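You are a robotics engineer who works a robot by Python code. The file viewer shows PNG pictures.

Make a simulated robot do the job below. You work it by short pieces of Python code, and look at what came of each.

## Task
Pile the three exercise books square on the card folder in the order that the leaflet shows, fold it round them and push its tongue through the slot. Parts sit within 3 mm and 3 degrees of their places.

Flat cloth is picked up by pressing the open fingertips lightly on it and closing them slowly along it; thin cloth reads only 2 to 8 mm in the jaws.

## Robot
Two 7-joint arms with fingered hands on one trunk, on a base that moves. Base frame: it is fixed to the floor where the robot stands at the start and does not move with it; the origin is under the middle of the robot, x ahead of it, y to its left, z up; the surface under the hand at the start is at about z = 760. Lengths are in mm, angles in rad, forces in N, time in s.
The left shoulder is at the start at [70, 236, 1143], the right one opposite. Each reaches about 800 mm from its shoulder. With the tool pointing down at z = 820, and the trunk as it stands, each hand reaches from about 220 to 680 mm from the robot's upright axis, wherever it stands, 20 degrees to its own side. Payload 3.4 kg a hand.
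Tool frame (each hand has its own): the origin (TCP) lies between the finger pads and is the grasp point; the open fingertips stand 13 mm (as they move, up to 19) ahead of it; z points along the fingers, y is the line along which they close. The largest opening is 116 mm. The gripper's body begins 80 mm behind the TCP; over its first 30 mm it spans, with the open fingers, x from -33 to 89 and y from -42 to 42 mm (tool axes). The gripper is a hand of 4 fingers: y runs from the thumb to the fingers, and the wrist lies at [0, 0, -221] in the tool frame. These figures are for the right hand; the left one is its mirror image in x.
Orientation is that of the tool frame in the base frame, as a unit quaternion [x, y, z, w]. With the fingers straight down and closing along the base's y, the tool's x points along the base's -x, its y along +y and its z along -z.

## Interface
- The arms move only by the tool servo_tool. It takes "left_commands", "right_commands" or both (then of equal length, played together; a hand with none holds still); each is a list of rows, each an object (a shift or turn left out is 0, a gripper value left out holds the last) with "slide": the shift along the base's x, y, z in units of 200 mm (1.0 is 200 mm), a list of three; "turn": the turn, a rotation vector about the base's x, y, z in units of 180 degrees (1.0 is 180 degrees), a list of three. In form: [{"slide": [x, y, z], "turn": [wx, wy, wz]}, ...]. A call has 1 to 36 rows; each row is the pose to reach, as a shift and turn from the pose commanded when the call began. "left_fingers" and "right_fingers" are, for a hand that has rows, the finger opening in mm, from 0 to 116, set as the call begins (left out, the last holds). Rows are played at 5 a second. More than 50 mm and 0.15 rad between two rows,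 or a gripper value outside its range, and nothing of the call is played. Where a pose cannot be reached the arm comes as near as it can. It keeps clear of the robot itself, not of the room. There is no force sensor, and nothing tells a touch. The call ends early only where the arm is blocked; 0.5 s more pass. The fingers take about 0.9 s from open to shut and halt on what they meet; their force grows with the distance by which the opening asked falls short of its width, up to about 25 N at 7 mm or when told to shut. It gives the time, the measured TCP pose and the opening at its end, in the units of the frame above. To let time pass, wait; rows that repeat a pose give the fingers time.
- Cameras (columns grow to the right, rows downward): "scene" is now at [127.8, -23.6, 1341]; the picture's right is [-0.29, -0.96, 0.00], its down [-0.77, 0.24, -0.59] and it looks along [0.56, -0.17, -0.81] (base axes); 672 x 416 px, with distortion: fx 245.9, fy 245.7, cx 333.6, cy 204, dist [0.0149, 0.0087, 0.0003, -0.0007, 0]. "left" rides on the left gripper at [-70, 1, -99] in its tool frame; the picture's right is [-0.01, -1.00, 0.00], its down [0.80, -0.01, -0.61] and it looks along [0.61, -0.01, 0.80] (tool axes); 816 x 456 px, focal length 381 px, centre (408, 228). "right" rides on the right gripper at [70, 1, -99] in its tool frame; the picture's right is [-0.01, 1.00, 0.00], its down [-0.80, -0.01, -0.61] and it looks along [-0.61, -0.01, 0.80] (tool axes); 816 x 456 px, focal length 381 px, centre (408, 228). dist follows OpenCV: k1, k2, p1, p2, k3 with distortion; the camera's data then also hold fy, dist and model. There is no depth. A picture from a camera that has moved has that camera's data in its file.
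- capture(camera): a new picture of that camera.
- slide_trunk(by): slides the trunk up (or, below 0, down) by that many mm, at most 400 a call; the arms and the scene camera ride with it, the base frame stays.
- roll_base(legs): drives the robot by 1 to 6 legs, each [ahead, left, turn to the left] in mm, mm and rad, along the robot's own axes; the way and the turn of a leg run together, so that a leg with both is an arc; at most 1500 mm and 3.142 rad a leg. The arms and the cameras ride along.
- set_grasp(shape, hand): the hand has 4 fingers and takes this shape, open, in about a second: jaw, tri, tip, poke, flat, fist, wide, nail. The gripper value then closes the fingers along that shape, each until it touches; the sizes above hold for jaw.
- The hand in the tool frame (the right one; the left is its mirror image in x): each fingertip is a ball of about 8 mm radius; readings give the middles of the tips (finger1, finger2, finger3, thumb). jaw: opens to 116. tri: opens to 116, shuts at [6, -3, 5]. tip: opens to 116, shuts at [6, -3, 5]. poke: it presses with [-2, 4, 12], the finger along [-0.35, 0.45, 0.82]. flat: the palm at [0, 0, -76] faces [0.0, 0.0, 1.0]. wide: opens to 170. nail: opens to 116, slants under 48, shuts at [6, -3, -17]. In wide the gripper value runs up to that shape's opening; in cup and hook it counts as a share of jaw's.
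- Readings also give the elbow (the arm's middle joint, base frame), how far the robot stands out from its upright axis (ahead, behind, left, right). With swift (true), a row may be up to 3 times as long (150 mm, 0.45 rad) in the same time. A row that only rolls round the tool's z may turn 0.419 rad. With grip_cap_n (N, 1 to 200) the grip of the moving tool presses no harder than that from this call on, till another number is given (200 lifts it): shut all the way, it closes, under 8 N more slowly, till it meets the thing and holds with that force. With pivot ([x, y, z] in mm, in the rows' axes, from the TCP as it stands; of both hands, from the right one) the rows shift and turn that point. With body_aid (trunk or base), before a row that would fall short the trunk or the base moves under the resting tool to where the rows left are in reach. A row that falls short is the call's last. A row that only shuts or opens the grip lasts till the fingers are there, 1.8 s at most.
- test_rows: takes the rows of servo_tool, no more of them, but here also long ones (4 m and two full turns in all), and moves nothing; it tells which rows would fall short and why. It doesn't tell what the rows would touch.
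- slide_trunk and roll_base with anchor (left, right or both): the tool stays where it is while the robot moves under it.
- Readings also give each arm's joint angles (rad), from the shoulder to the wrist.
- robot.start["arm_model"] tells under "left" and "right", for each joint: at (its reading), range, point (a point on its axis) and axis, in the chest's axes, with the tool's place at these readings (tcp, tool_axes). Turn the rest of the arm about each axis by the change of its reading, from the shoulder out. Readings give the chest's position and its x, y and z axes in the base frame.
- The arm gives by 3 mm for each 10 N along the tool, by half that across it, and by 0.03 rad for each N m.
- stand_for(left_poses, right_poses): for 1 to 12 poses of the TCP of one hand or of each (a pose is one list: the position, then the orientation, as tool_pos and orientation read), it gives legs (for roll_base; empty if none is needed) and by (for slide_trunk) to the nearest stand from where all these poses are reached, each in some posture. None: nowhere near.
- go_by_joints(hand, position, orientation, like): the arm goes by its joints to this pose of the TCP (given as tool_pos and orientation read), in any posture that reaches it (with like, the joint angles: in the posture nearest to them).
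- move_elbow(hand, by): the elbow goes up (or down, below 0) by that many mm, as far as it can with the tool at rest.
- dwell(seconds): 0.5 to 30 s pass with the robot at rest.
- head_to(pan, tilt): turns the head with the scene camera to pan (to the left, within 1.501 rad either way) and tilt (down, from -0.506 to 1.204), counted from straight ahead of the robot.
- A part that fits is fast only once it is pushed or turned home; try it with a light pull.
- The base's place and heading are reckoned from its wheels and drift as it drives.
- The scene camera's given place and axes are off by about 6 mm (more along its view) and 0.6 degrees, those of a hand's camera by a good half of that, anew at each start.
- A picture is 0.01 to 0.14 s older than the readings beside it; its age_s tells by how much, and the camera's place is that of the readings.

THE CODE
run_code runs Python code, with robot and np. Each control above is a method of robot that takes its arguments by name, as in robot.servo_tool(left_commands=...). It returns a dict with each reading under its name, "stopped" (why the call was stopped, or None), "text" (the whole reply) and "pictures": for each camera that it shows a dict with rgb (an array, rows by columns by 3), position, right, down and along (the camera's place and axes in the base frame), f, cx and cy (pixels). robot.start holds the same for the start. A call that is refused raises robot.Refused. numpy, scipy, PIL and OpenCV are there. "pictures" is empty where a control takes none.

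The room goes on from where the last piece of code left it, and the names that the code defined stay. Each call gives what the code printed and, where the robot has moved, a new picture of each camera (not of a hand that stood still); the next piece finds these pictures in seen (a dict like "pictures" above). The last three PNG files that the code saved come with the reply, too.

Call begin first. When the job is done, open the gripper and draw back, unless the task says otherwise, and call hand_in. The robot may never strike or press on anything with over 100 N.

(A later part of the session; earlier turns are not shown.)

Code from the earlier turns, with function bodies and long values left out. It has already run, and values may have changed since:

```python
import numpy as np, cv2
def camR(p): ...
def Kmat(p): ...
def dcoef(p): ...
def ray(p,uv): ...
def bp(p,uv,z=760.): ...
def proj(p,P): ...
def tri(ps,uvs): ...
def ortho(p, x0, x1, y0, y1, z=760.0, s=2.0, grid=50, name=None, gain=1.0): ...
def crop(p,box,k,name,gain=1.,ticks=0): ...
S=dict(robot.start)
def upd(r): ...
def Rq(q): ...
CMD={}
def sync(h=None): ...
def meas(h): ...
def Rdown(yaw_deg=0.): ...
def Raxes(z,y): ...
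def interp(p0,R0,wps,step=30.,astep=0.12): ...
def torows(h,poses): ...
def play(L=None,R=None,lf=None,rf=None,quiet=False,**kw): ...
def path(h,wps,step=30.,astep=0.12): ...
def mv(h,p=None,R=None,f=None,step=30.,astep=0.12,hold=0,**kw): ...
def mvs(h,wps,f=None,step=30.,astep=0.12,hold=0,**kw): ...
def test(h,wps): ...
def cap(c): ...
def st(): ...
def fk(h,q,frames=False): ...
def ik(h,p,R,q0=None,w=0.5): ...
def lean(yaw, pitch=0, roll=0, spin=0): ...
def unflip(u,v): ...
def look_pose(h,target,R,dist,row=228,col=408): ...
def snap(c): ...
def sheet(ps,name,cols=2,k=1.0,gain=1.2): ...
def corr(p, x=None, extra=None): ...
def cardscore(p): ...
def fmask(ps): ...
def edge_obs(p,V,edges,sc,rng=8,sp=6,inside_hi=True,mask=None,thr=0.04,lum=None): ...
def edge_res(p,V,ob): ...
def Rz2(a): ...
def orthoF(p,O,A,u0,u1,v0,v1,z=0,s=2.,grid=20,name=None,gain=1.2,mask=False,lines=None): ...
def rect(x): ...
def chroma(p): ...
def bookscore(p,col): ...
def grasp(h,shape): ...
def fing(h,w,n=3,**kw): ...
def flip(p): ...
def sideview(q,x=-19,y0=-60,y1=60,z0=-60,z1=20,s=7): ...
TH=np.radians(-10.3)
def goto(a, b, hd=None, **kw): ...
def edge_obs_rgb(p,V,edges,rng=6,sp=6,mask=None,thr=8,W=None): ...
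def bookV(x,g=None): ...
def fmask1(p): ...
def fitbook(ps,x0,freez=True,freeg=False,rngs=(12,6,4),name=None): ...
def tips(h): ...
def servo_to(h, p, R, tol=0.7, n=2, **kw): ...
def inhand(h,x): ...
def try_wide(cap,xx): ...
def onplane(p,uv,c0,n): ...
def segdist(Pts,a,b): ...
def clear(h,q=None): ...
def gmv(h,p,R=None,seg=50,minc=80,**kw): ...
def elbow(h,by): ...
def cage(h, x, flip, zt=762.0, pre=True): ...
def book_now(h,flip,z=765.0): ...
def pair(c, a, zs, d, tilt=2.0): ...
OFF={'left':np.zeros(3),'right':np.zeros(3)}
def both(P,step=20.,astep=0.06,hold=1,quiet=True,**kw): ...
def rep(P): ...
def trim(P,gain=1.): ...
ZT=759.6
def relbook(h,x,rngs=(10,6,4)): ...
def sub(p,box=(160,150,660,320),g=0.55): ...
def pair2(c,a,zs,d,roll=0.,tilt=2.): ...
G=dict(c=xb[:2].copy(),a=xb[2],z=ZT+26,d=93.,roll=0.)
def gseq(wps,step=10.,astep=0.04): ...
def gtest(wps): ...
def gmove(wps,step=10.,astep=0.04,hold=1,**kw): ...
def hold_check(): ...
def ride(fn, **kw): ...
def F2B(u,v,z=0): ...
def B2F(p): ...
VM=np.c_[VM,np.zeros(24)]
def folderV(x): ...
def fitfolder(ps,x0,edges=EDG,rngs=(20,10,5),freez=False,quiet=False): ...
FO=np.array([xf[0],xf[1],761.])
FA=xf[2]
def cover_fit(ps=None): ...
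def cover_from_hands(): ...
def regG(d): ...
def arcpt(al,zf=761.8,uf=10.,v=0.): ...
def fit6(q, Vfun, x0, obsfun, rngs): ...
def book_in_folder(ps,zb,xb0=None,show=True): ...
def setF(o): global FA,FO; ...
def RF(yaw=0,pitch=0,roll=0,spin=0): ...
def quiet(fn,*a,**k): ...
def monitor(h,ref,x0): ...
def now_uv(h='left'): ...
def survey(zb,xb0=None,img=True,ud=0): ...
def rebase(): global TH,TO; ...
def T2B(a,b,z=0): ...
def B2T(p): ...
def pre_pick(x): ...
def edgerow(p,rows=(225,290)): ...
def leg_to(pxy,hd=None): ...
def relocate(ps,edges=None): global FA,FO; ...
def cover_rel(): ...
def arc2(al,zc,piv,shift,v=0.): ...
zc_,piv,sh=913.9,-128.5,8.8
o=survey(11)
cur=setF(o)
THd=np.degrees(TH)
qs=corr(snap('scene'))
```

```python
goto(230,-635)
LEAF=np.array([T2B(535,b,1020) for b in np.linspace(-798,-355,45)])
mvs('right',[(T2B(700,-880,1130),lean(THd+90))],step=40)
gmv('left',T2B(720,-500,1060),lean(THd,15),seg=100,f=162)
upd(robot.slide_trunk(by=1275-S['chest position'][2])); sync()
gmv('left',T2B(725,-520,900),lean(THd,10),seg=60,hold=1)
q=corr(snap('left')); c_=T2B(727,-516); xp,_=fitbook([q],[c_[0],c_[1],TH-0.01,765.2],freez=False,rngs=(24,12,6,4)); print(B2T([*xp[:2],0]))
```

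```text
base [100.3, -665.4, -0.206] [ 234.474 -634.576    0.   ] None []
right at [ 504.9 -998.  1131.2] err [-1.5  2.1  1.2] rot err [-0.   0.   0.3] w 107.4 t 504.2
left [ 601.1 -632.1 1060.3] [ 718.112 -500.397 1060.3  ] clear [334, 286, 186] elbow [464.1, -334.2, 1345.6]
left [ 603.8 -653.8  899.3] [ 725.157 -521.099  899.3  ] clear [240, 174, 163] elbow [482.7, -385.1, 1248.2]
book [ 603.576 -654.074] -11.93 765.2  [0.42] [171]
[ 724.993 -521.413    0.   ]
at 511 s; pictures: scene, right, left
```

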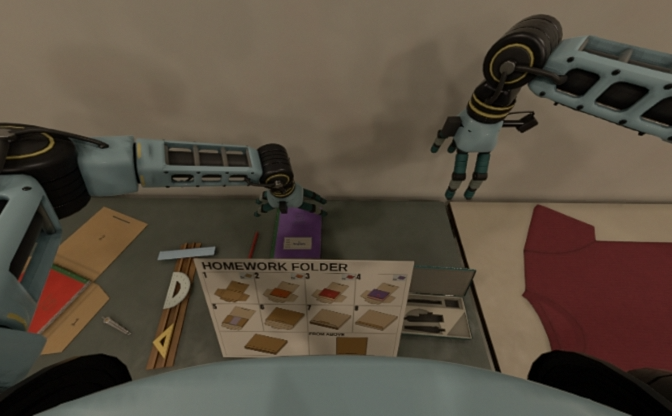

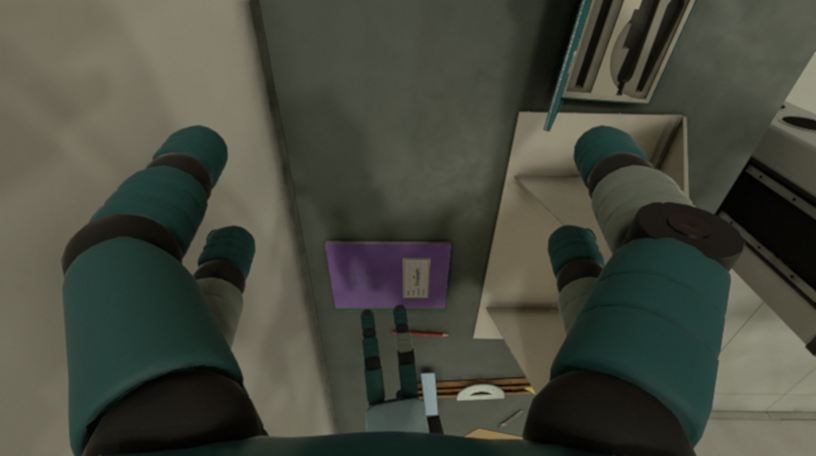

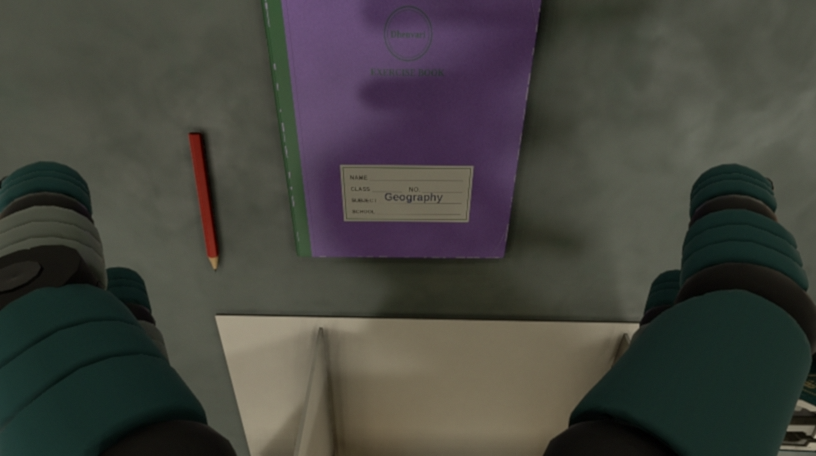

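```python
TH=xp[2]-np.radians(0.09); TO=np.r_[xp[:2],0]-Rz2(TH)@[715.7,-524.3,0]; THd=np.degrees(TH)
LEAF=np.array([T2B(523,b,1020) for b in np.linspace(-803,-363,45)])
print(B2T([*S['robot x, y, heading'][:2],0]))
res=cage('left',xp,0,zt=762.)
if res is not None:
    zc=CMD['left'][0][2]-0.3
    ok=gmv('left',T2B(702,-615,zc),lean(THd),step=8)
    x=book_now('left',0)
    if ok and np.linalg.norm(inhand('left',x)[:2])<6:
        gmv('left',T2B(702,-615,zc),lean(THd-95),step=8,astep=0.07)
        x=book_now('left',0)
```

```text
[ 225.817 -640.185    0.   ]
left [ 604.  -654.4  809.6] [ 716.183 -524.53   809.6  ] clear [179, 141, 190] elbow [479.0, -425.1, 1193.2]
book [ 602.123 -653.783] -11.93 765.2  [0.23] [227]
left [ 601.7 -653.6  777.1] [ 713.767 -524.227  777.1  ] clear [157, 121, 188] elbow [470.2, -434.5, 1169.8]
book [ 602.174 -653.438] -11.86 764.57  [0.11] [267]
[-0.356  0.248 12.537]
left at [ 600.9 -653.8  762.7] err [-1.3 -0.4  0.7] [-0.04 -0.34  0.04] w 160.8
153 -> 152.5 [[-19.6, 85.3, -6.9], [19.4, 84.1, -6.9], [18.7, -85.4, -7.4], [-17.8, -84.2, -6.8]] [600.9, -653.6, 762.8]
0 -> 147.8 [[-20.0, 80.9, -5.1], [18.9, 81.8, -5.0], [18.6, -82.1, -4.6], [-18.1, -80.6, -5.4]] [599.9, -653.2, 762.1]
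left [ 570.7 -739.   763.5] [ 701.231 -614.21   763.5  ] clear [134, 104, 178] elbow [458.9, -510.3, 1151.5]
book [ 572.117 -739.298] -11.91 765.16  [0.18] [283]
book [ 572.206 -739.328] -11.91 765.24  [0.11] [283]
in hand [-1.552 -0.012 -1.728] yaw diff -0.09 T [ 702.773 -614.218    0.   ] 147.1
left [ 570.  -741.3  761.5] [ 701.025 -616.606  761.5  ] clear [137, 106, 180] elbow [456.1, -512.6, 1151.0]
book [ 569.167 -743.933] -101.91 765.82  [0.19] [282]
book [ 569.147 -744.012] -101.92 765.88  [0.11] [280]
in hand [-2.842 -0.075 -4.383] yaw diff 4.02 T [ 700.756 -619.436    0.   ] 146.7
at 530 s; pictures: scene, left
```

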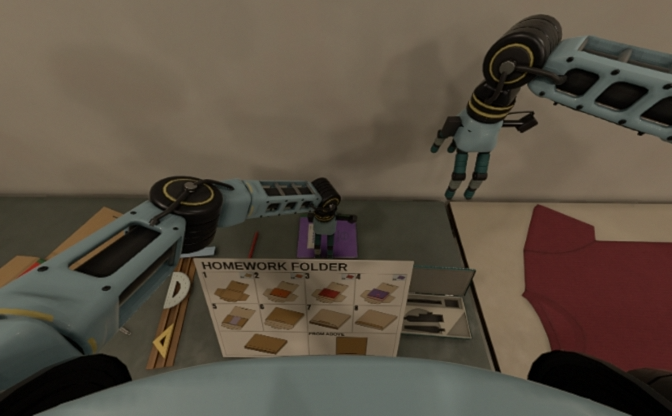

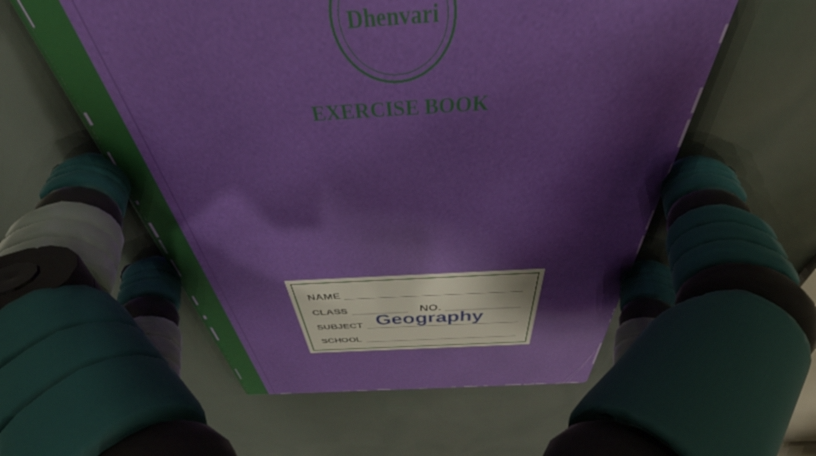

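```python
fing('left',162,n=3)
gmv('left',T2B(700,-590,870),None,step=20)
grasp('left','jaw')
mvs('left',[(T2B(700,-520,870),lean(THd)),(T2B(700,-490,860),lean(THd+90))],step=30,astep=0.14,f=106,grip_cap_n=200); print(clear('left'))
gmv('right',T2B(700,-760,1000),lean(THd+90),step=35) and gmv('right',T2B(700,-750,860),lean(THd+90),step=30)
xb=pre_pick(x); print(clear('left'),clear('right'))
```

```text
162 -> 162.5 [[-19.5, 89.9, -9.6], [18.9, 90.6, -9.9], [19.2, -91.4, -11.6], [-19.1, -90.1, -9.9]] [571.5, -740.5, 760.8]
left [ 573.9 -714.6  866.7] [ 699.28  -589.679  866.7  ] clear [212, 174, 174] elbow [490.5, -453.2, 1226.6]
jaw 116.1 [[-19.6, 65.5, 5.1], [18.8, 67.6, 4.7], [18.9, -66.6, 4.8], [-19.5, -66.4, 4.6]] [573.8, -714.9, 867.2]
left at [ 595.3 -617.1  859.9] err [-0.1  0.2 -0.1] rot err [ 0.4 -0.1  0.2] w 105.4 t 540.9
[219, 159, 174]
right [ 539.4 -880.5 1001.2] [ 700.085 -759.126 1001.2  ] clear [308, 255, 176] elbow [328.9, -1094.3, 1272.4]
right [ 540.9 -869.6  861.1] [ 699.282 -748.153  861.1  ] clear [256, 163, 173] elbow [342.6, -1066.3, 1210.4]
book [ 569.79 -745.81] -101.87 765.88  [0.5] [200]
book [ 569.016 -747.776] -102.35 765.88  [0.82] [186]
OFF {'left': array([ 0.676, -0.504,  1.08 ]), 'right': array([ 0.388, -2.25 , -1.26 ])}
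{'c': array([ 569.4 , -746.79]), 'a': np.float64(-1.78), 'z': np.float64(763.6), 'd': np.int64(106), 'roll': np.float64(0.0)} give [0.0, -0.9] dz [-0.6, 1.0]
left book [ 570.4 -746.7] -101.9 766.0 res 0.13 | tips rel book top [[-105.2, -59.7, 5.6], [-105.4, 61.7, 6.2]] tool x [np.float64(19.1), np.float64(19.1)]
right book [ 570.7 -743.2] -101.8 764.7 res 0.12 | tips rel book top [[111.1, -61.9, 5.8], [111.1, 58.7, 5.8]] tool x [np.float64(-18.2), np.float64(-19.6)]
[163, 116, 178] [202, 121, 177]
at 553 s; pictures: scene, right, left
```

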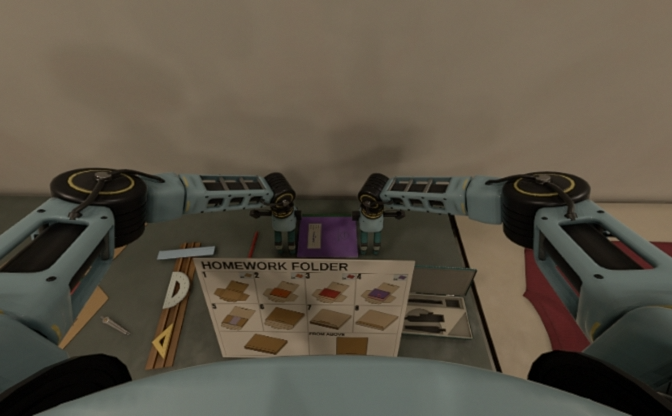

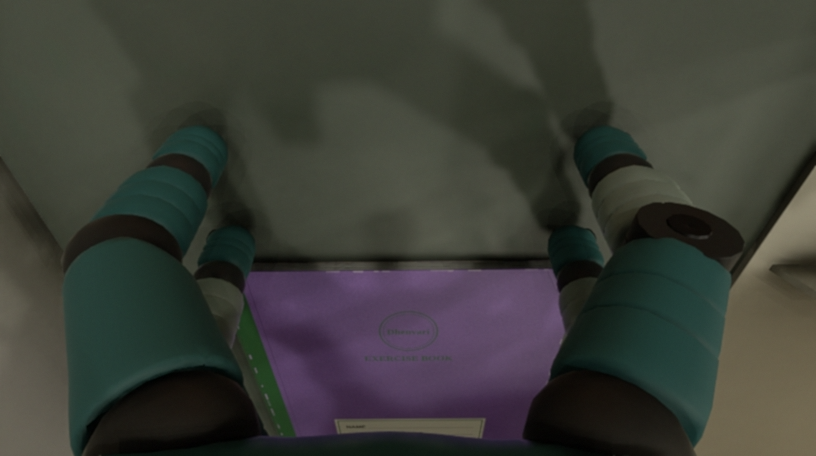

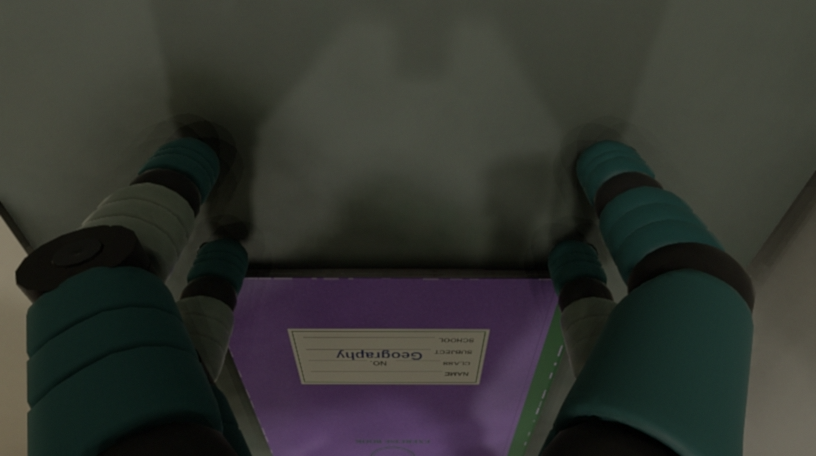

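```python
sp=Rz2(G['a'])@[0,1,0]; e_=Rz2(G['a'])@[1,0,0]
OFF['left']=OFF['left']+sp*0.5; OFF['right']=OFF['right']+sp*3.1-e_*4.6
gmove([dict(z=ZT-0.2,d=102)],step=3); hold_check()
gmove([dict(z=ZT-0.7,d=98)],step=2); hold_check()
gmove([dict(d=93.5)],step=1.5); hold_check()
gmove([dict(z=ZT+7)],step=2); hold_check()
```

```text
{'c': array([ 569.4 , -746.79]), 'a': np.float64(-1.78), 'z': np.float64(759.4), 'd': np.int64(102), 'roll': np.float64(0.0)} give [-1.0, -1.5] dz [-0.9, 1.5]
edge rows [277.6, 276.2, 275.9] [259.5, 259.2, 257.1] TCP gap 236.3 t 553.5
{'c': array([ 569.4 , -746.79]), 'a': np.float64(-1.78), 'z': np.float64(758.9), 'd': np.int64(98), 'roll': np.float64(0.0)} give [1.8, -0.6] dz [-0.0, 1.3]
edge rows [270.9, 270.1, 270.5] [255.9, 255.6, 254.4] TCP gap 232.0 t 554.5
{'c': array([ 569.4 , -746.79]), 'a': np.float64(-1.78), 'z': np.float64(758.9), 'd': np.float64(93.5), 'roll': np.float64(0.0)} give [3.9, 3.8] dz [-0.3, 0.6]
edge rows [269.7, 268.2, 268.9] [255.4, 255.3, 254.0] TCP gap 229.6 t 555.5
{'c': array([ 569.4 , -746.79]), 'a': np.float64(-1.78), 'z': np.float64(766.6), 'd': np.float64(93.5), 'roll': np.float64(0.0)} give [3.7, 2.5] dz [-2.7, 0.3]
edge rows [262.9, 261.5, 261.7] [247.2, 247.3, 246.8] TCP gap 228.0 t 557.1
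at 557 s; pictures: scene, right, left
```

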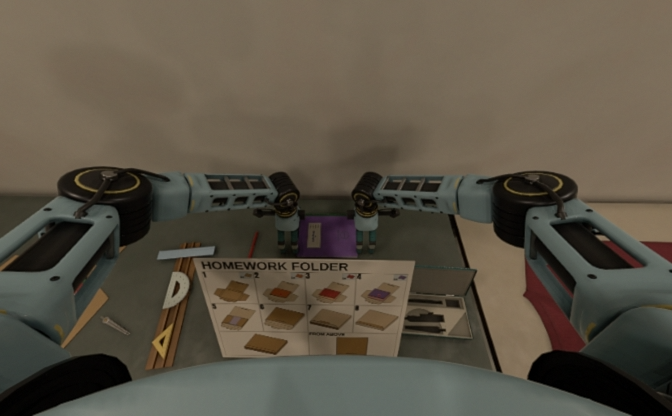

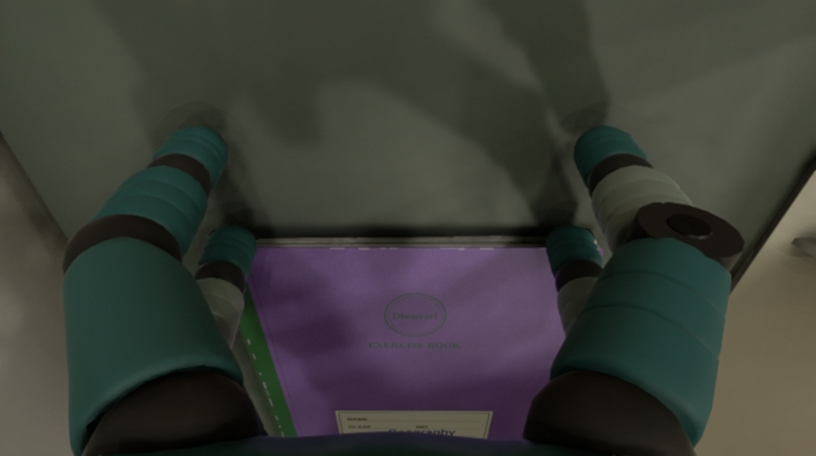

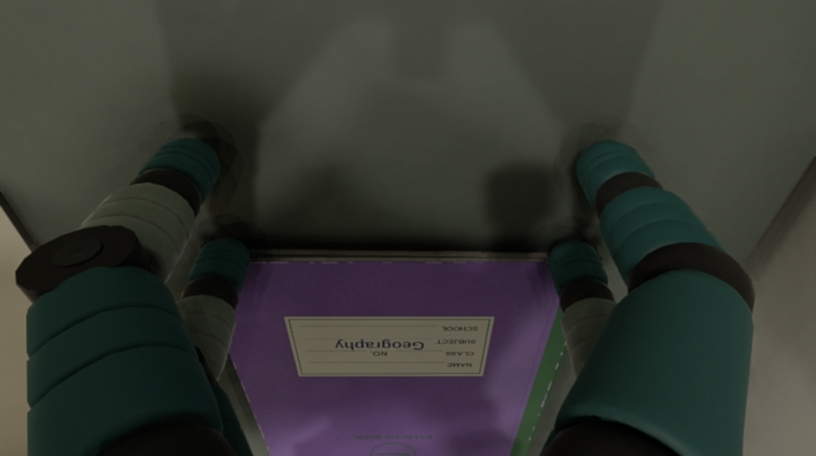

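```python
gmove([dict(z=ZT+16,roll=12,d=93.8)],astep=0.025); hold_check(); print(clear('left'),clear('right'))
if min(clear('left')+clear('right'))>90:
    gmove([dict(z=ZT+45,roll=26)],astep=0.025); hold_check(); print(clear('left'),clear('right'))
    gmove([dict(z=ZT+145),dict(z=ZT+165,step=4)],step=8); hold_check()
```

```text
{'c': array([ 569.4 , -746.79]), 'a': np.float64(-1.78), 'z': np.float64(775.6), 'd': np.float64(93.8), 'roll': np.int64(12)} give [3.6, 3.2] dz [-2.3, 1.1]
edge rows [261.4, 260.6, 260.2] [247.0, 247.4, 247.3] TCP gap 231.9 t 559.4
[169, 111, 180] [217, 130, 182]
{'c': array([ 569.4 , -746.79]), 'a': np.float64(-1.78), 'z': np.float64(804.6), 'd': np.float64(93.8), 'roll': np.int64(26)} give [5.2, 5.0] dz [-1.3, -1.1]
edge rows [262.2, 261.2, 260.4] [246.5, 247.5, 247.8] TCP gap 235.6 t 562.1
[190, 111, 179] [247, 148, 181]
{'c': array([ 569.4 , -746.79]), 'a': np.float64(-1.78), 'z': np.float64(924.6), 'd': np.float64(93.8), 'roll': np.int64(26)} give [6.4, 3.0] dz [-2.2, 0.5]
edge rows [262.4, 261.4, 260.6] [247.2, 248.1, 248.0] TCP gap 234.7 t 566.3
at 566 s; pictures: scene, right, left
```

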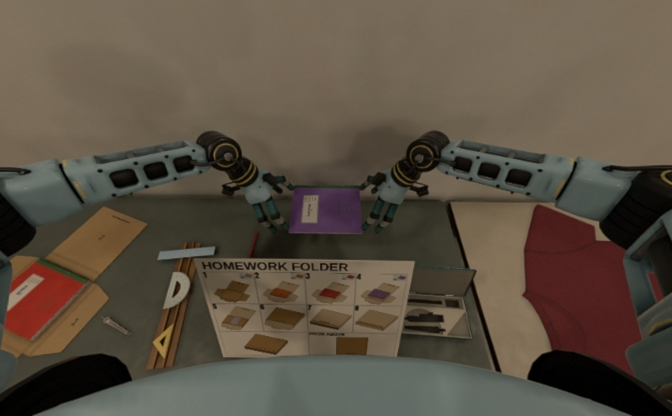

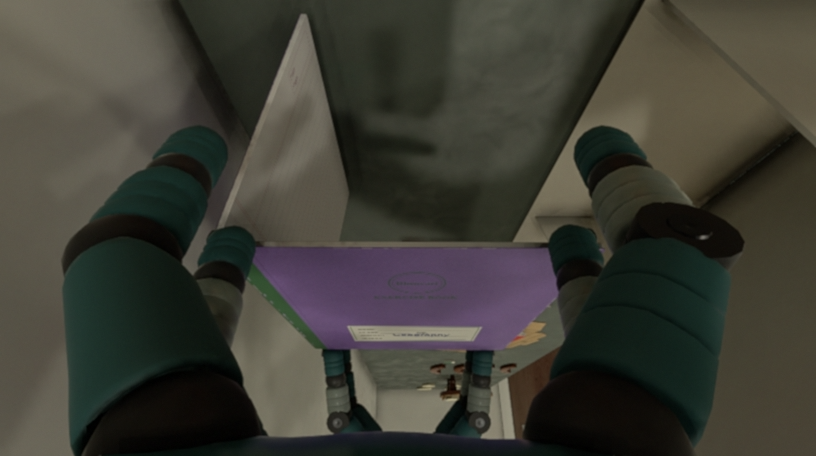

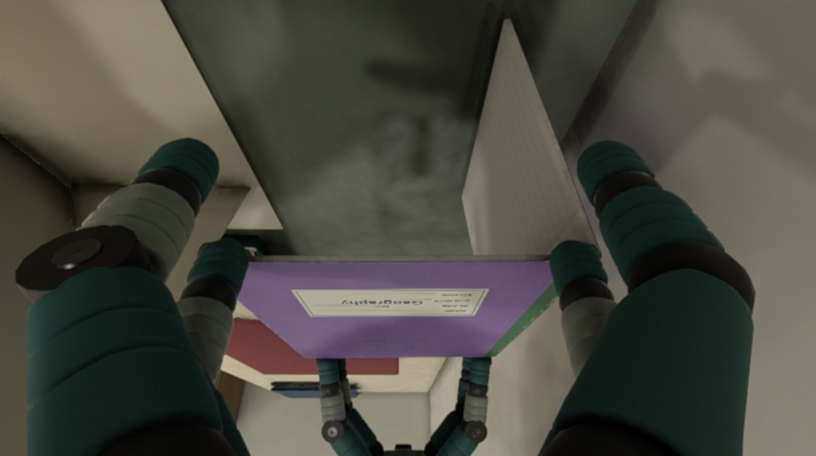

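```python
ride(robot.slide_trunk,by=float(1416-S['chest position'][2])); hold_check()
wp=[dict(z=1205,c=T2B(700,-635))]
t=gtest(wp); print(t[:40])
if 'every row' in t:
    gmove(wp,step=10); hold_check()
    ride(robot.roll_base,legs=[[-195,0,0]]); hold_check()
    ride(robot.roll_base,legs=[[0,490,0]]); hold_check()
```

```text
base [ 100.3   -665.4     -0.206] [ 225.817 -640.185    0.   ] chest 1414.7 meas-cmd [array([ 2.8,  4.2, -1.5]), array([-1.4, -3.7, -0.2])]
edge rows [262.3, 261.6, 261.2] [246.9, 248.2, 248.5] TCP gap 233.9 t 568.7
every row is in reach
left fingertips at
{'c': array([ 565.17, -759.08]), 'a': np.float64(-1.78), 'z': np.int64(1205), 'd': np.float64(93.8), 'roll': np.int64(26)} give [4.8, 3.8] dz [-2.3, -1.2]
edge rows [261.5, 261.1, 260.6] [246.5, 247.3, 247.5] TCP gap 234.0 t 572.4
base [ -87.8   -628.6     -0.209] [  34.177 -643.363    0.   ] chest 1413.6 meas-cmd [array([ 2.6,  5. , -4.1]), array([-0.6, -2. , -0.5])]
edge rows [262.4, 261.2, 260.4] [246.8, 248.0, 248.2] TCP gap 232.9 t 574.8
base [  20.1   -150.      -0.205] [  40.043 -152.786    0.   ] chest 1414.1 meas-cmd [array([-0.2,  6.5, -1.8]), array([-5.3, -2.5, -0.3])]
edge rows [261.4, 260.8, 260.4] [246.2, 228.3, 247.6] TCP gap 235.2 t 578.4
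at 578 s; pictures: scene, right, left
```

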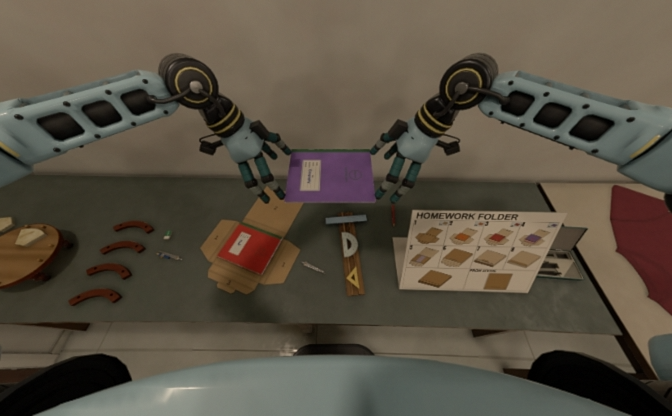

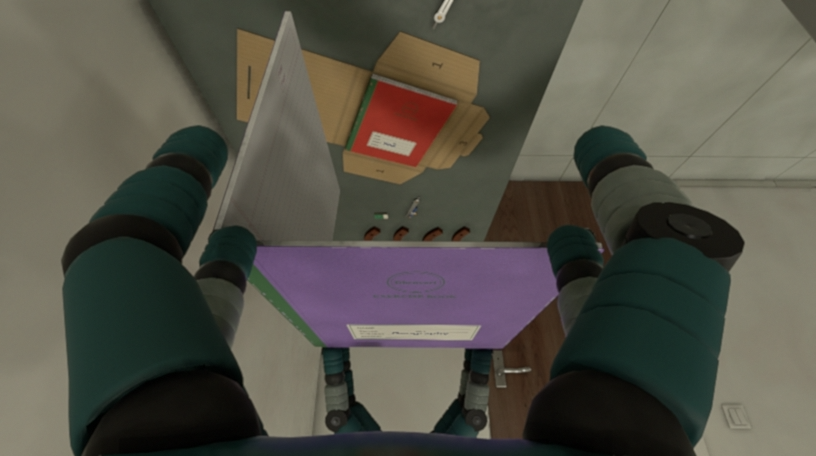

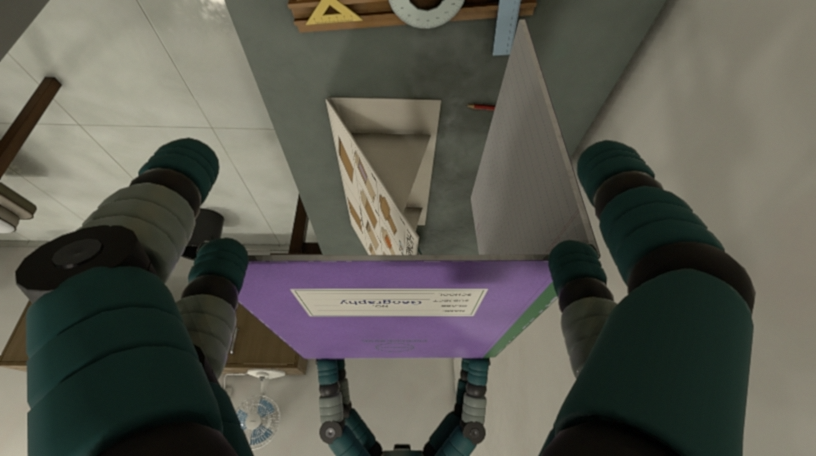

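```python
ride(robot.roll_base,legs=[leg_to(F2B(-490,0))]); hold_check()
ride(robot.slide_trunk,by=-200)
ride(robot.roll_base,legs=[[0,0,float(FA-S['robot x, y, heading'][2])]]); hold_check()
ql,qr,qs=corr(snap('left')),corr(snap('right')),corr(snap('scene'))
sheet([{'rgb':orthoF(q,FO,FA,-180,310,-200,200,s=1.4,lines=[np.r_[VM[:,:2],VM[:1,:2]]])} for q in (ql,qr,qs)],'a.png',cols=3,gain=1.)
```

```text
base [115.6   331.2    -0.207] [ 33.24  337.752   0.   ] chest 1414.3 meas-cmd [array([ 1.1,  5.2, -1.9]), array([-1.7, -2.5, -0.7])]
edge rows [261.7, 261.0, 260.6] [246.2, 247.2, 247.3] TCP gap 233.5 t 581.7
base [115.6   331.2    -0.207] [ 33.24  337.752   0.   ] chest 1215.3 meas-cmd [array([ 2.1,  6.9, -1.9]), array([-2.2, -1.7, -0.7])]
base [118.6  335.    -0.57] [ 35.383 342.093   0.   ] chest 1215.4 meas-cmd [array([ 0.6,  1.9, -4.6]), array([-6. , -4. , -1.3])]
edge rows [261.8, 261.2, 261.0] [246.9, 247.6, 248.2] TCP gap 233.8 t 589.3
at 589 s; pictures: scene, right, left, a.png
```

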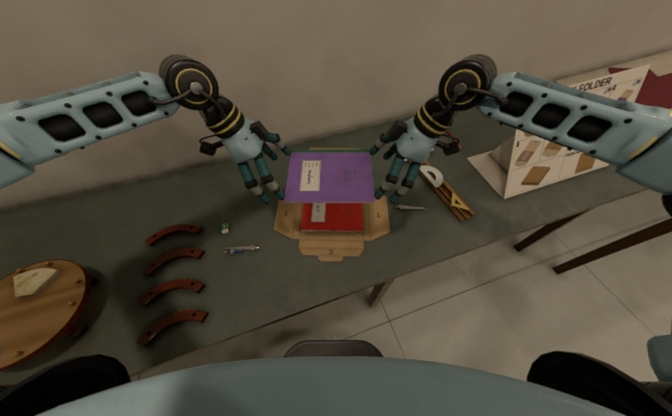

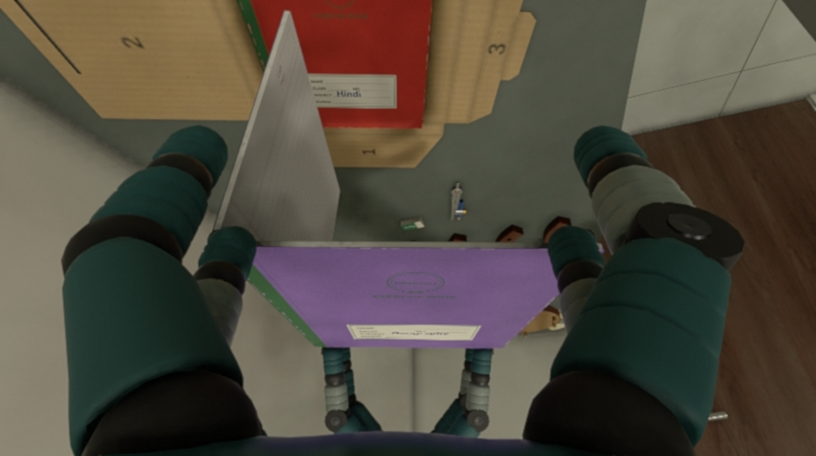

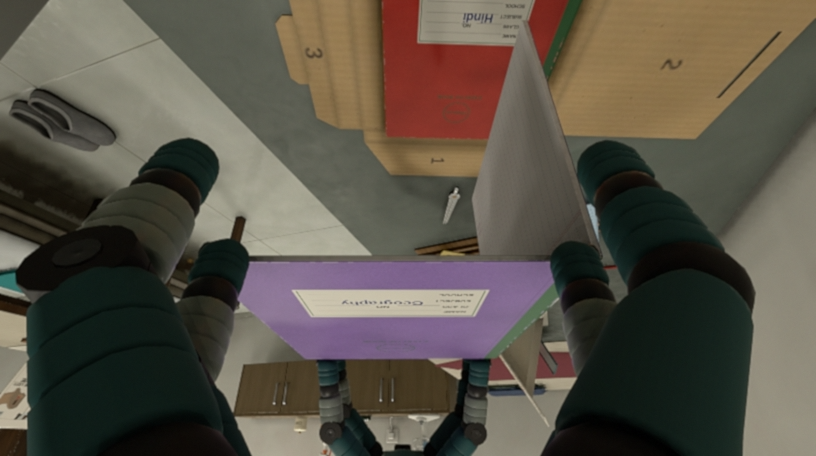

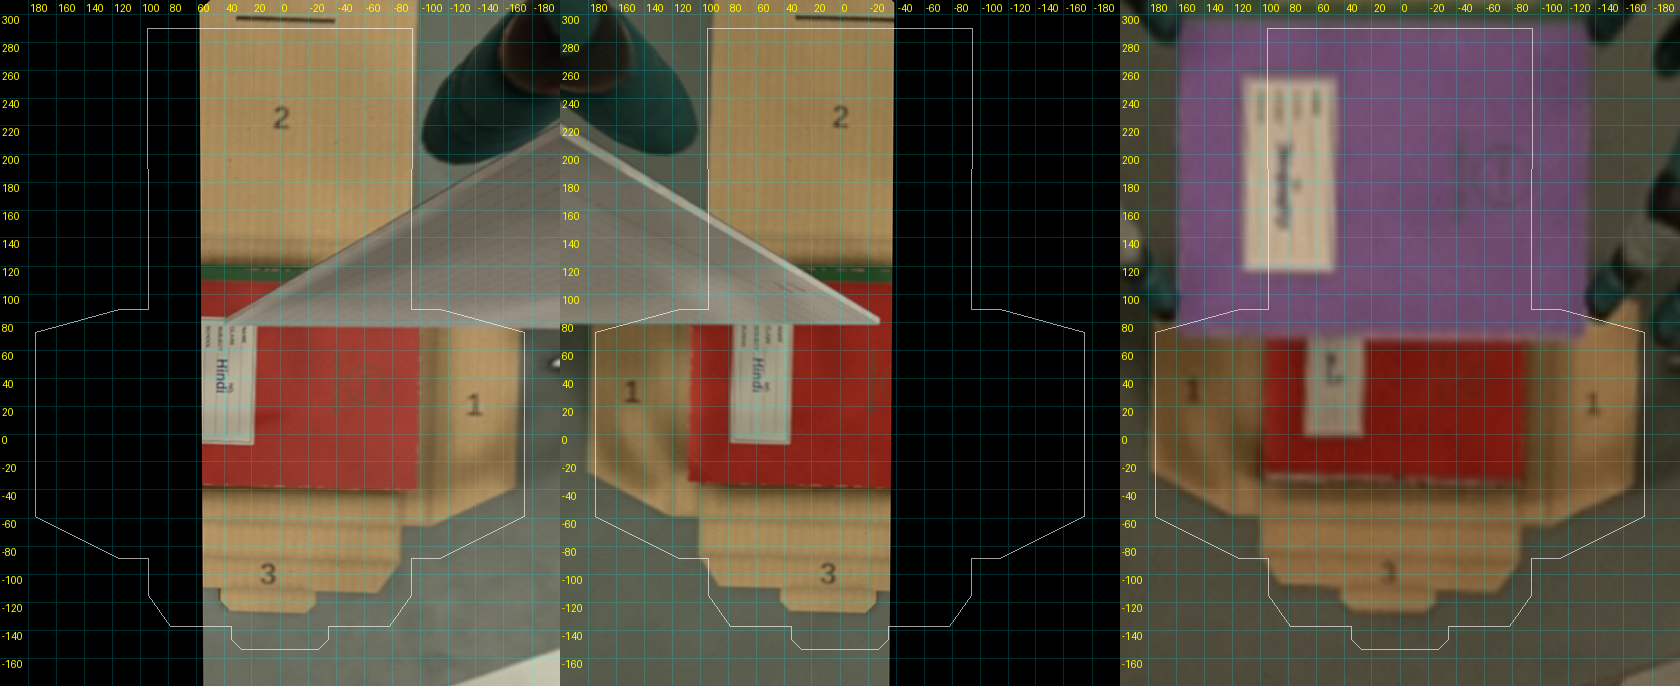

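```python
FO=F2B(26.5,5); FA=FA-np.radians(1.7)
relocate([ql,qr])
dG=cover_from_hands(); print(dG); regG(np.r_[dG[:2],0])
OFF['left']=OFF['left']+[0,0,1.0]
gmove([dict(c=F2B(-132,0),a=FA-np.pi/2,z=965),dict(z=931)],step=7,hold=3); hold_check()
cover_rel(); print(B2F([*G['c'],G['z']]),meas('left')[0][2],meas('right')[0][2])
ql,qr=corr(snap('left')),corr(snap('right'))
crop(ql,(440,0,600,230),4,'a.png',1.6,ticks=20); crop(qr,(220,0,380,230),4,'b.png',1.6,ticks=20)
```

```text
folder [554.291  54.942] -34.73 759.59 [0.05] [86]
folder [555.679  56.582] -34.42 759.94 [0.04] [77]
[ 0.092 -1.561 -3.045]
{'c': array([446.3 , 130.67]), 'a': np.float64(-2.17), 'z': np.int64(931), 'd': np.float64(93.8), 'roll': np.int64(26)} give [2.7, 7.2] dz [-3.9, -0.9]
edge rows [261.3, 260.5, 260.2] [246.4, 247.4, 247.6] TCP gap 235.1 t 593.8
code18:56: RuntimeWarning: invalid value encountered in divide
  t=b-a;t/=np.linalg.norm(t,axis=1,keepdims=True)
left cover u,v,z,deg [-135.1    0.5  171.1    0.3] folder z 759.1 abs [-134.1   -2.2  169.2]
right cover u,v,z,deg [-136.5   -7.4  171.9   -1.6] folder z 761.6 abs [-135.3   -8.   172.5]
[-132.    0.  170.] 931.3 930.9
at 594 s; pictures: scene, right, left, a.png, b.png
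```

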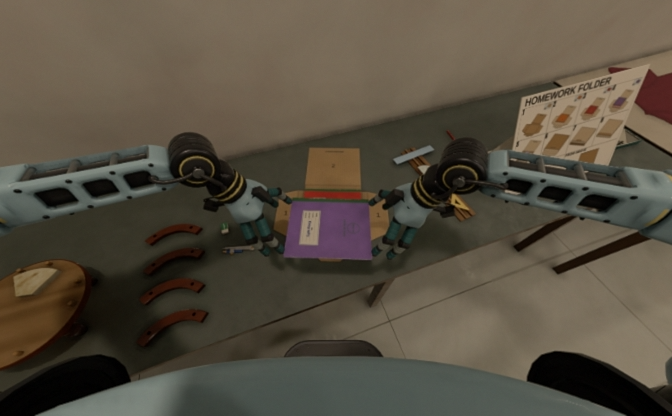

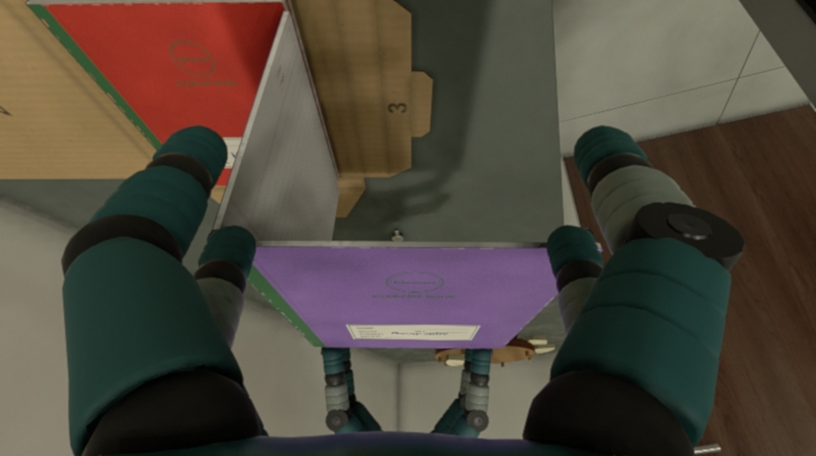

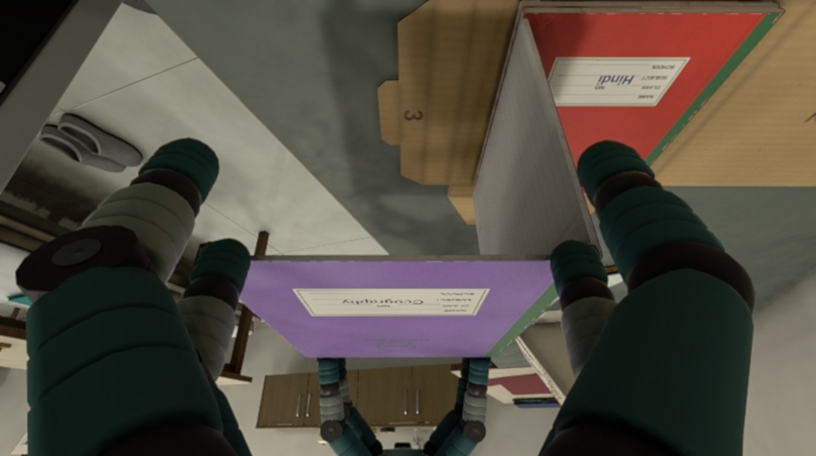

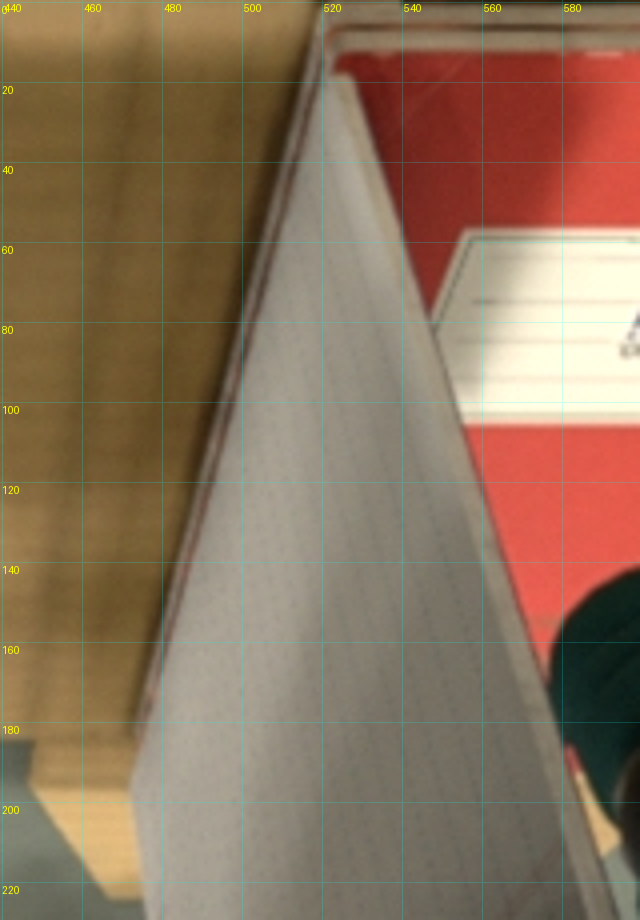

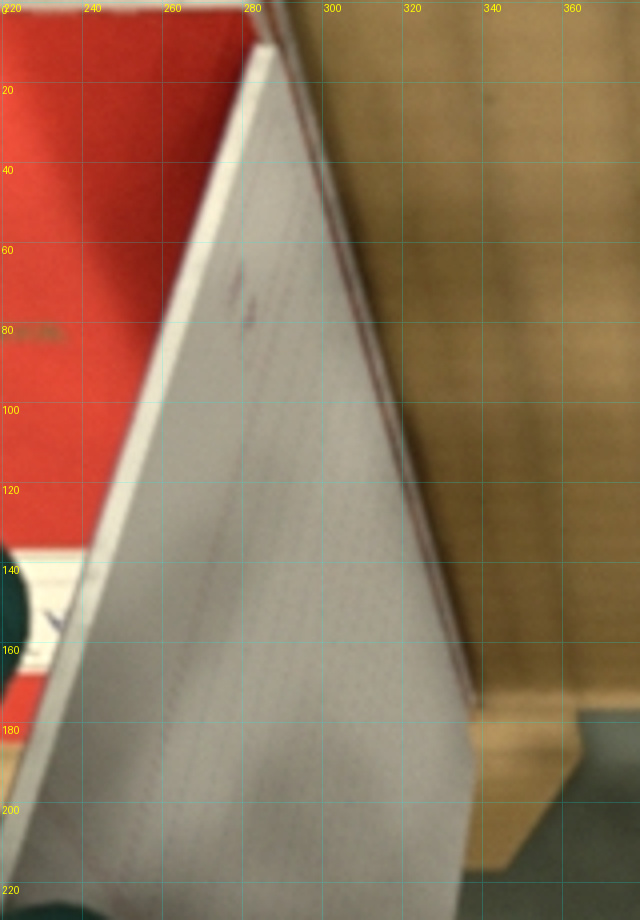

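```python
for a,b in [((521,18.5),(338,192)),((472,196),(289,11))]:
    X,e=tri([ql,qr],[a,b]); print(B2F(X),e)
c_=F2B(12.3,-0.7)
for q in (ql,qr):
    x,_=fitbook([q],[c_[0],c_[1],FA-np.pi/2,772],rngs=(10,6,4)); print(B2F([x[0],x[1],x[3]]))
```

```text
[-64.715  91.688  20.064] [array([1.8, 0.4]), array([ 1. , -0.3])]
[-65.61  -90.398  16.878] [array([0.4, 0.1]), array([ 0.8, -0.1])]
book [564.052  46.428] -124.49 771.23  [0.26] [156]
[12.763 -2.54  10.228]
book [561.367  47.328] -123.45 775.15  [0.7] [59]
[10.041 -3.323 14.147]
at 594 s; pictures: none, as the robot has not moved
```

```python
OFF['left']=OFF['left']+[0,0,-1.0]
zc_,piv,sh=924.0,-123.5,12.8
gmove([dict(c=F2B(-126,0),z=928),dict(c=F2B(-122,0),z=925.2),dict(c=F2B(-115,0),z=924.0)]+[arc2(a,zc_,piv,sh) for a in (7,11,15,20,25)],step=4); hold_check()
A1=[snap('left'),snap('right')]
sheet([sub(p,(160,0,660,400)) for p in A1],'a.png',k=1.3,gain=1.0)
```

```text
{'c': array([505.88,  89.61]), 'a': np.float64(-2.17), 'z': np.float64(909.84), 'd': np.float64(93.8), 'roll': np.int64(26)} give [3.0, 5.4] dz [-3.1, -0.9]
edge rows [262.2, 261.1, 260.3] [246.4, 247.5, 247.9] TCP gap 233.6 t 599.2
at 599 s; pictures: scene, right, left, a.png
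```

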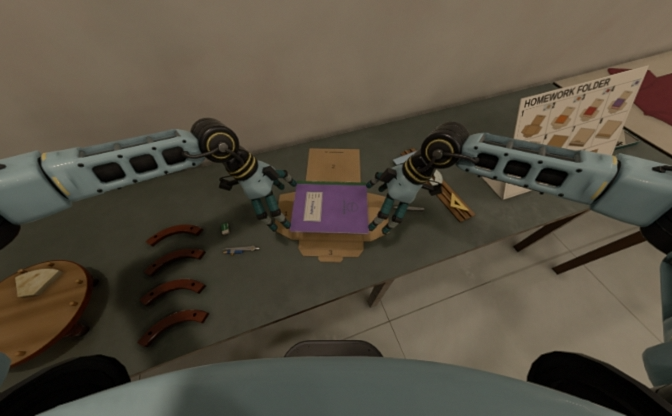

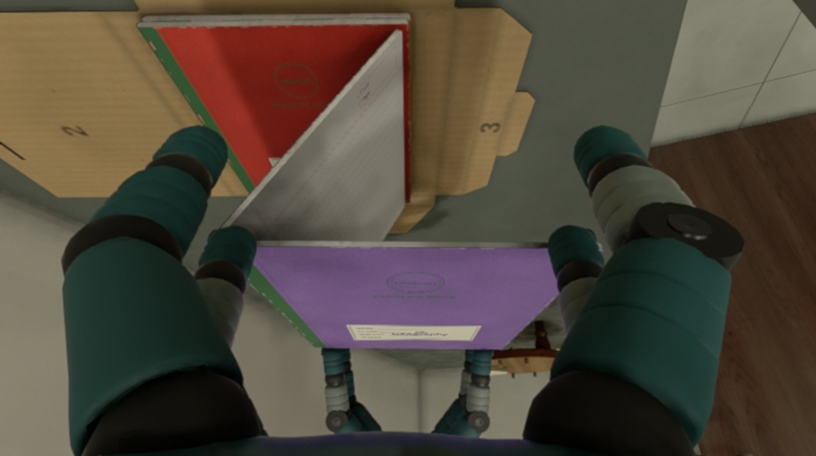

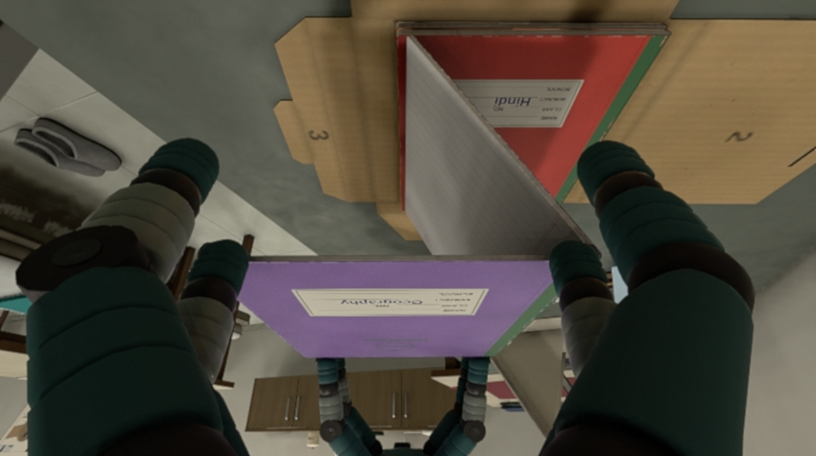

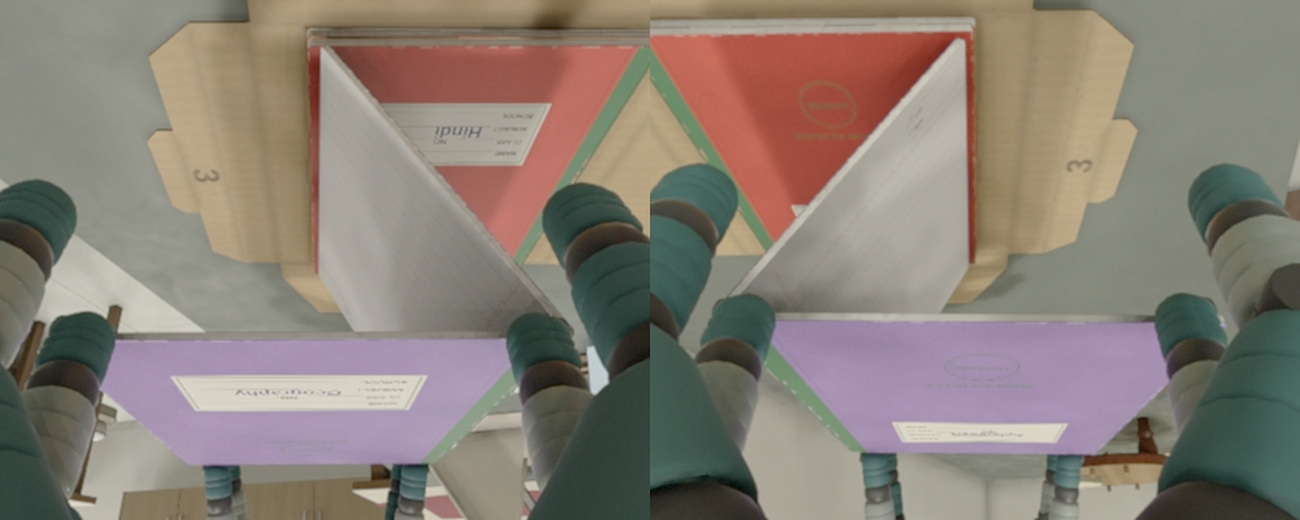

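```python
gmove([arc2(a,zc_,piv,sh) for a in (30,36,42,50,58,66,73,80)],step=6); hold_check()
gmove([dict(**arc2(84.5,zc_,piv,sh),roll=19)],astep=0.025,step=4); hold_check()
cover_rel(); print(B2F([*G['c'],G['z']]))
```

```text
{'c': array([565.28,  48.67]), 'a': np.float64(-2.17), 'z': np.float64(799.14), 'd': np.float64(93.8), 'roll': np.int64(26)} give [3.3, 6.0] dz [-3.2, -2.9]
edge rows [261.5, 260.3, 246.6] [246.6, 247.8, 248.4] TCP gap 234.6 t 605.4
{'c': array([566.6 ,  47.76]), 'a': np.float64(-2.17), 'z': np.float64(787.38), 'd': np.float64(93.8), 'roll': np.int64(19)} give [2.3, 7.3] dz [-3.1, -1.7]
edge rows [230.6, 231.5, 232.0] [246.4, 247.3, 247.6] TCP gap 235.1 t 607.2
left cover u,v,z,deg [10.8 -1.3 24.9 -0.1] folder z 762.6 abs [11.1 -3.2 26.5]
right cover u,v,z,deg [ 9.6 -6.9 27.8 -1.5] folder z 761.8 abs [ 9.8 -6.5 28.6]
[14.104  0.    26.382]
at 607 s; pictures: scene, right, left
```

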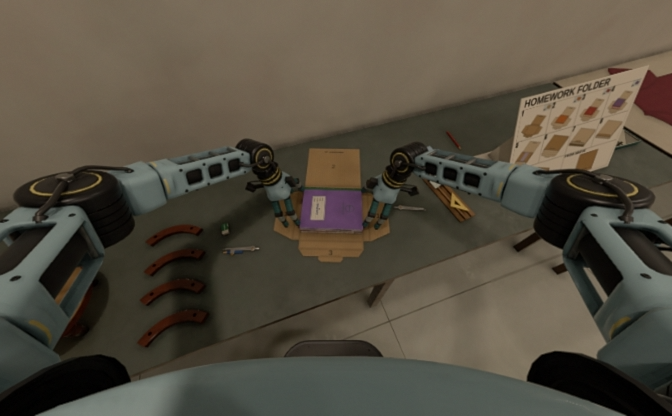

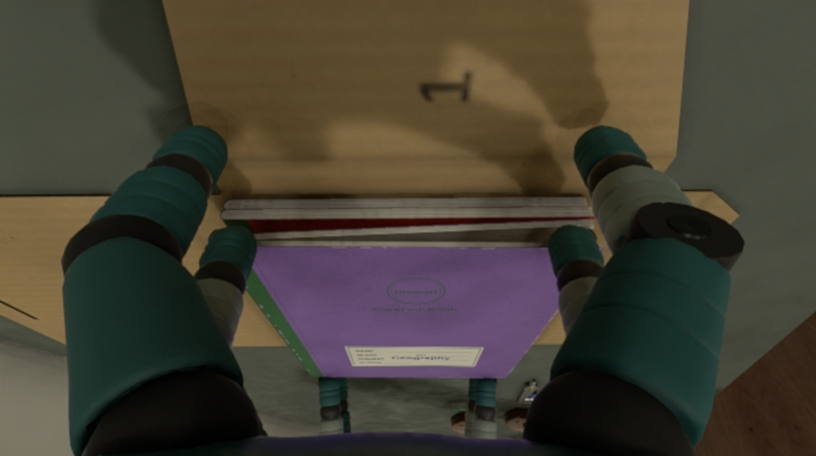

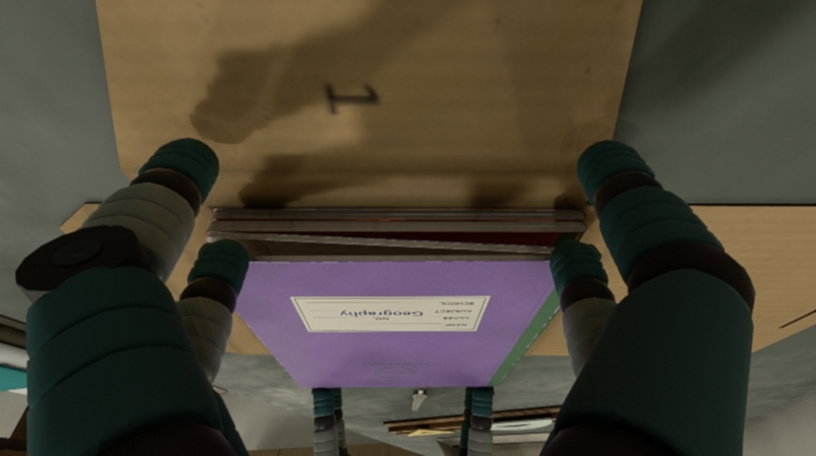

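```python
gmove([dict(c=F2B(14.5,0.8),z=782),dict(z=778.3)],astep=0.02,step=2.5); hold_check()
cover_rel()
gmove([dict(d=98),dict(d=104,z=780)],step=1.5)
gmove([dict(d=115,z=797)],step=10)
o=survey(16.5); cur=setF(o); print(FO,np.degrees(FA),cur)
```

```text
{'c': array([567.38,  48.19]), 'a': np.float64(-2.17), 'z': np.float64(778.3), 'd': np.float64(93.8), 'roll': np.int64(19)} give [3.6, 4.5] dz [-2.9, -0.8]
edge rows [237.3, 237.3, 237.3] [231.7, 232.0, 231.9] TCP gap 233.6 t 608.9
left cover u,v,z,deg [12.   0.6 16.6 -0.3] folder z 761.4 abs [12.1 -0.1 17. ]
right cover u,v,z,deg [12.   2.3 16.8 -0.3] folder z 762.2 abs [12.1  1.6 18.1]
{'c': array([567.38,  48.19]), 'a': np.float64(-2.17), 'z': np.int64(780), 'd': np.int64(104), 'roll': np.int64(19)} give [-2.0, 0.7] dz [-3.3, -1.6]
{'c': array([567.38,  48.19]), 'a': np.float64(-2.17), 'z': np.int64(797), 'd': np.int64(115), 'roll': np.int64(19)} give [-1.9, 2.5] dz [-2.8, -2.2]
folder [553.263  54.719] -34.55 760.14 [0.26] [231]
book [564.184  48.995] -124.87 776.64  [0.19] [178]
  book in folder u,v,deg [12.24  1.48 -0.32]
folder [554.876  56.205] -34.54 760.89 [0.14] [202]
book [565.39   49.738] -124.86 777.39  [0.77] [163]
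  book in folder u,v,deg [12.33  0.63 -0.31]
[554.07   55.462 761.   ] -34.543532710377086 [12.284  1.056 -0.319]
at 615 s; pictures: scene, right, left, a.png
```

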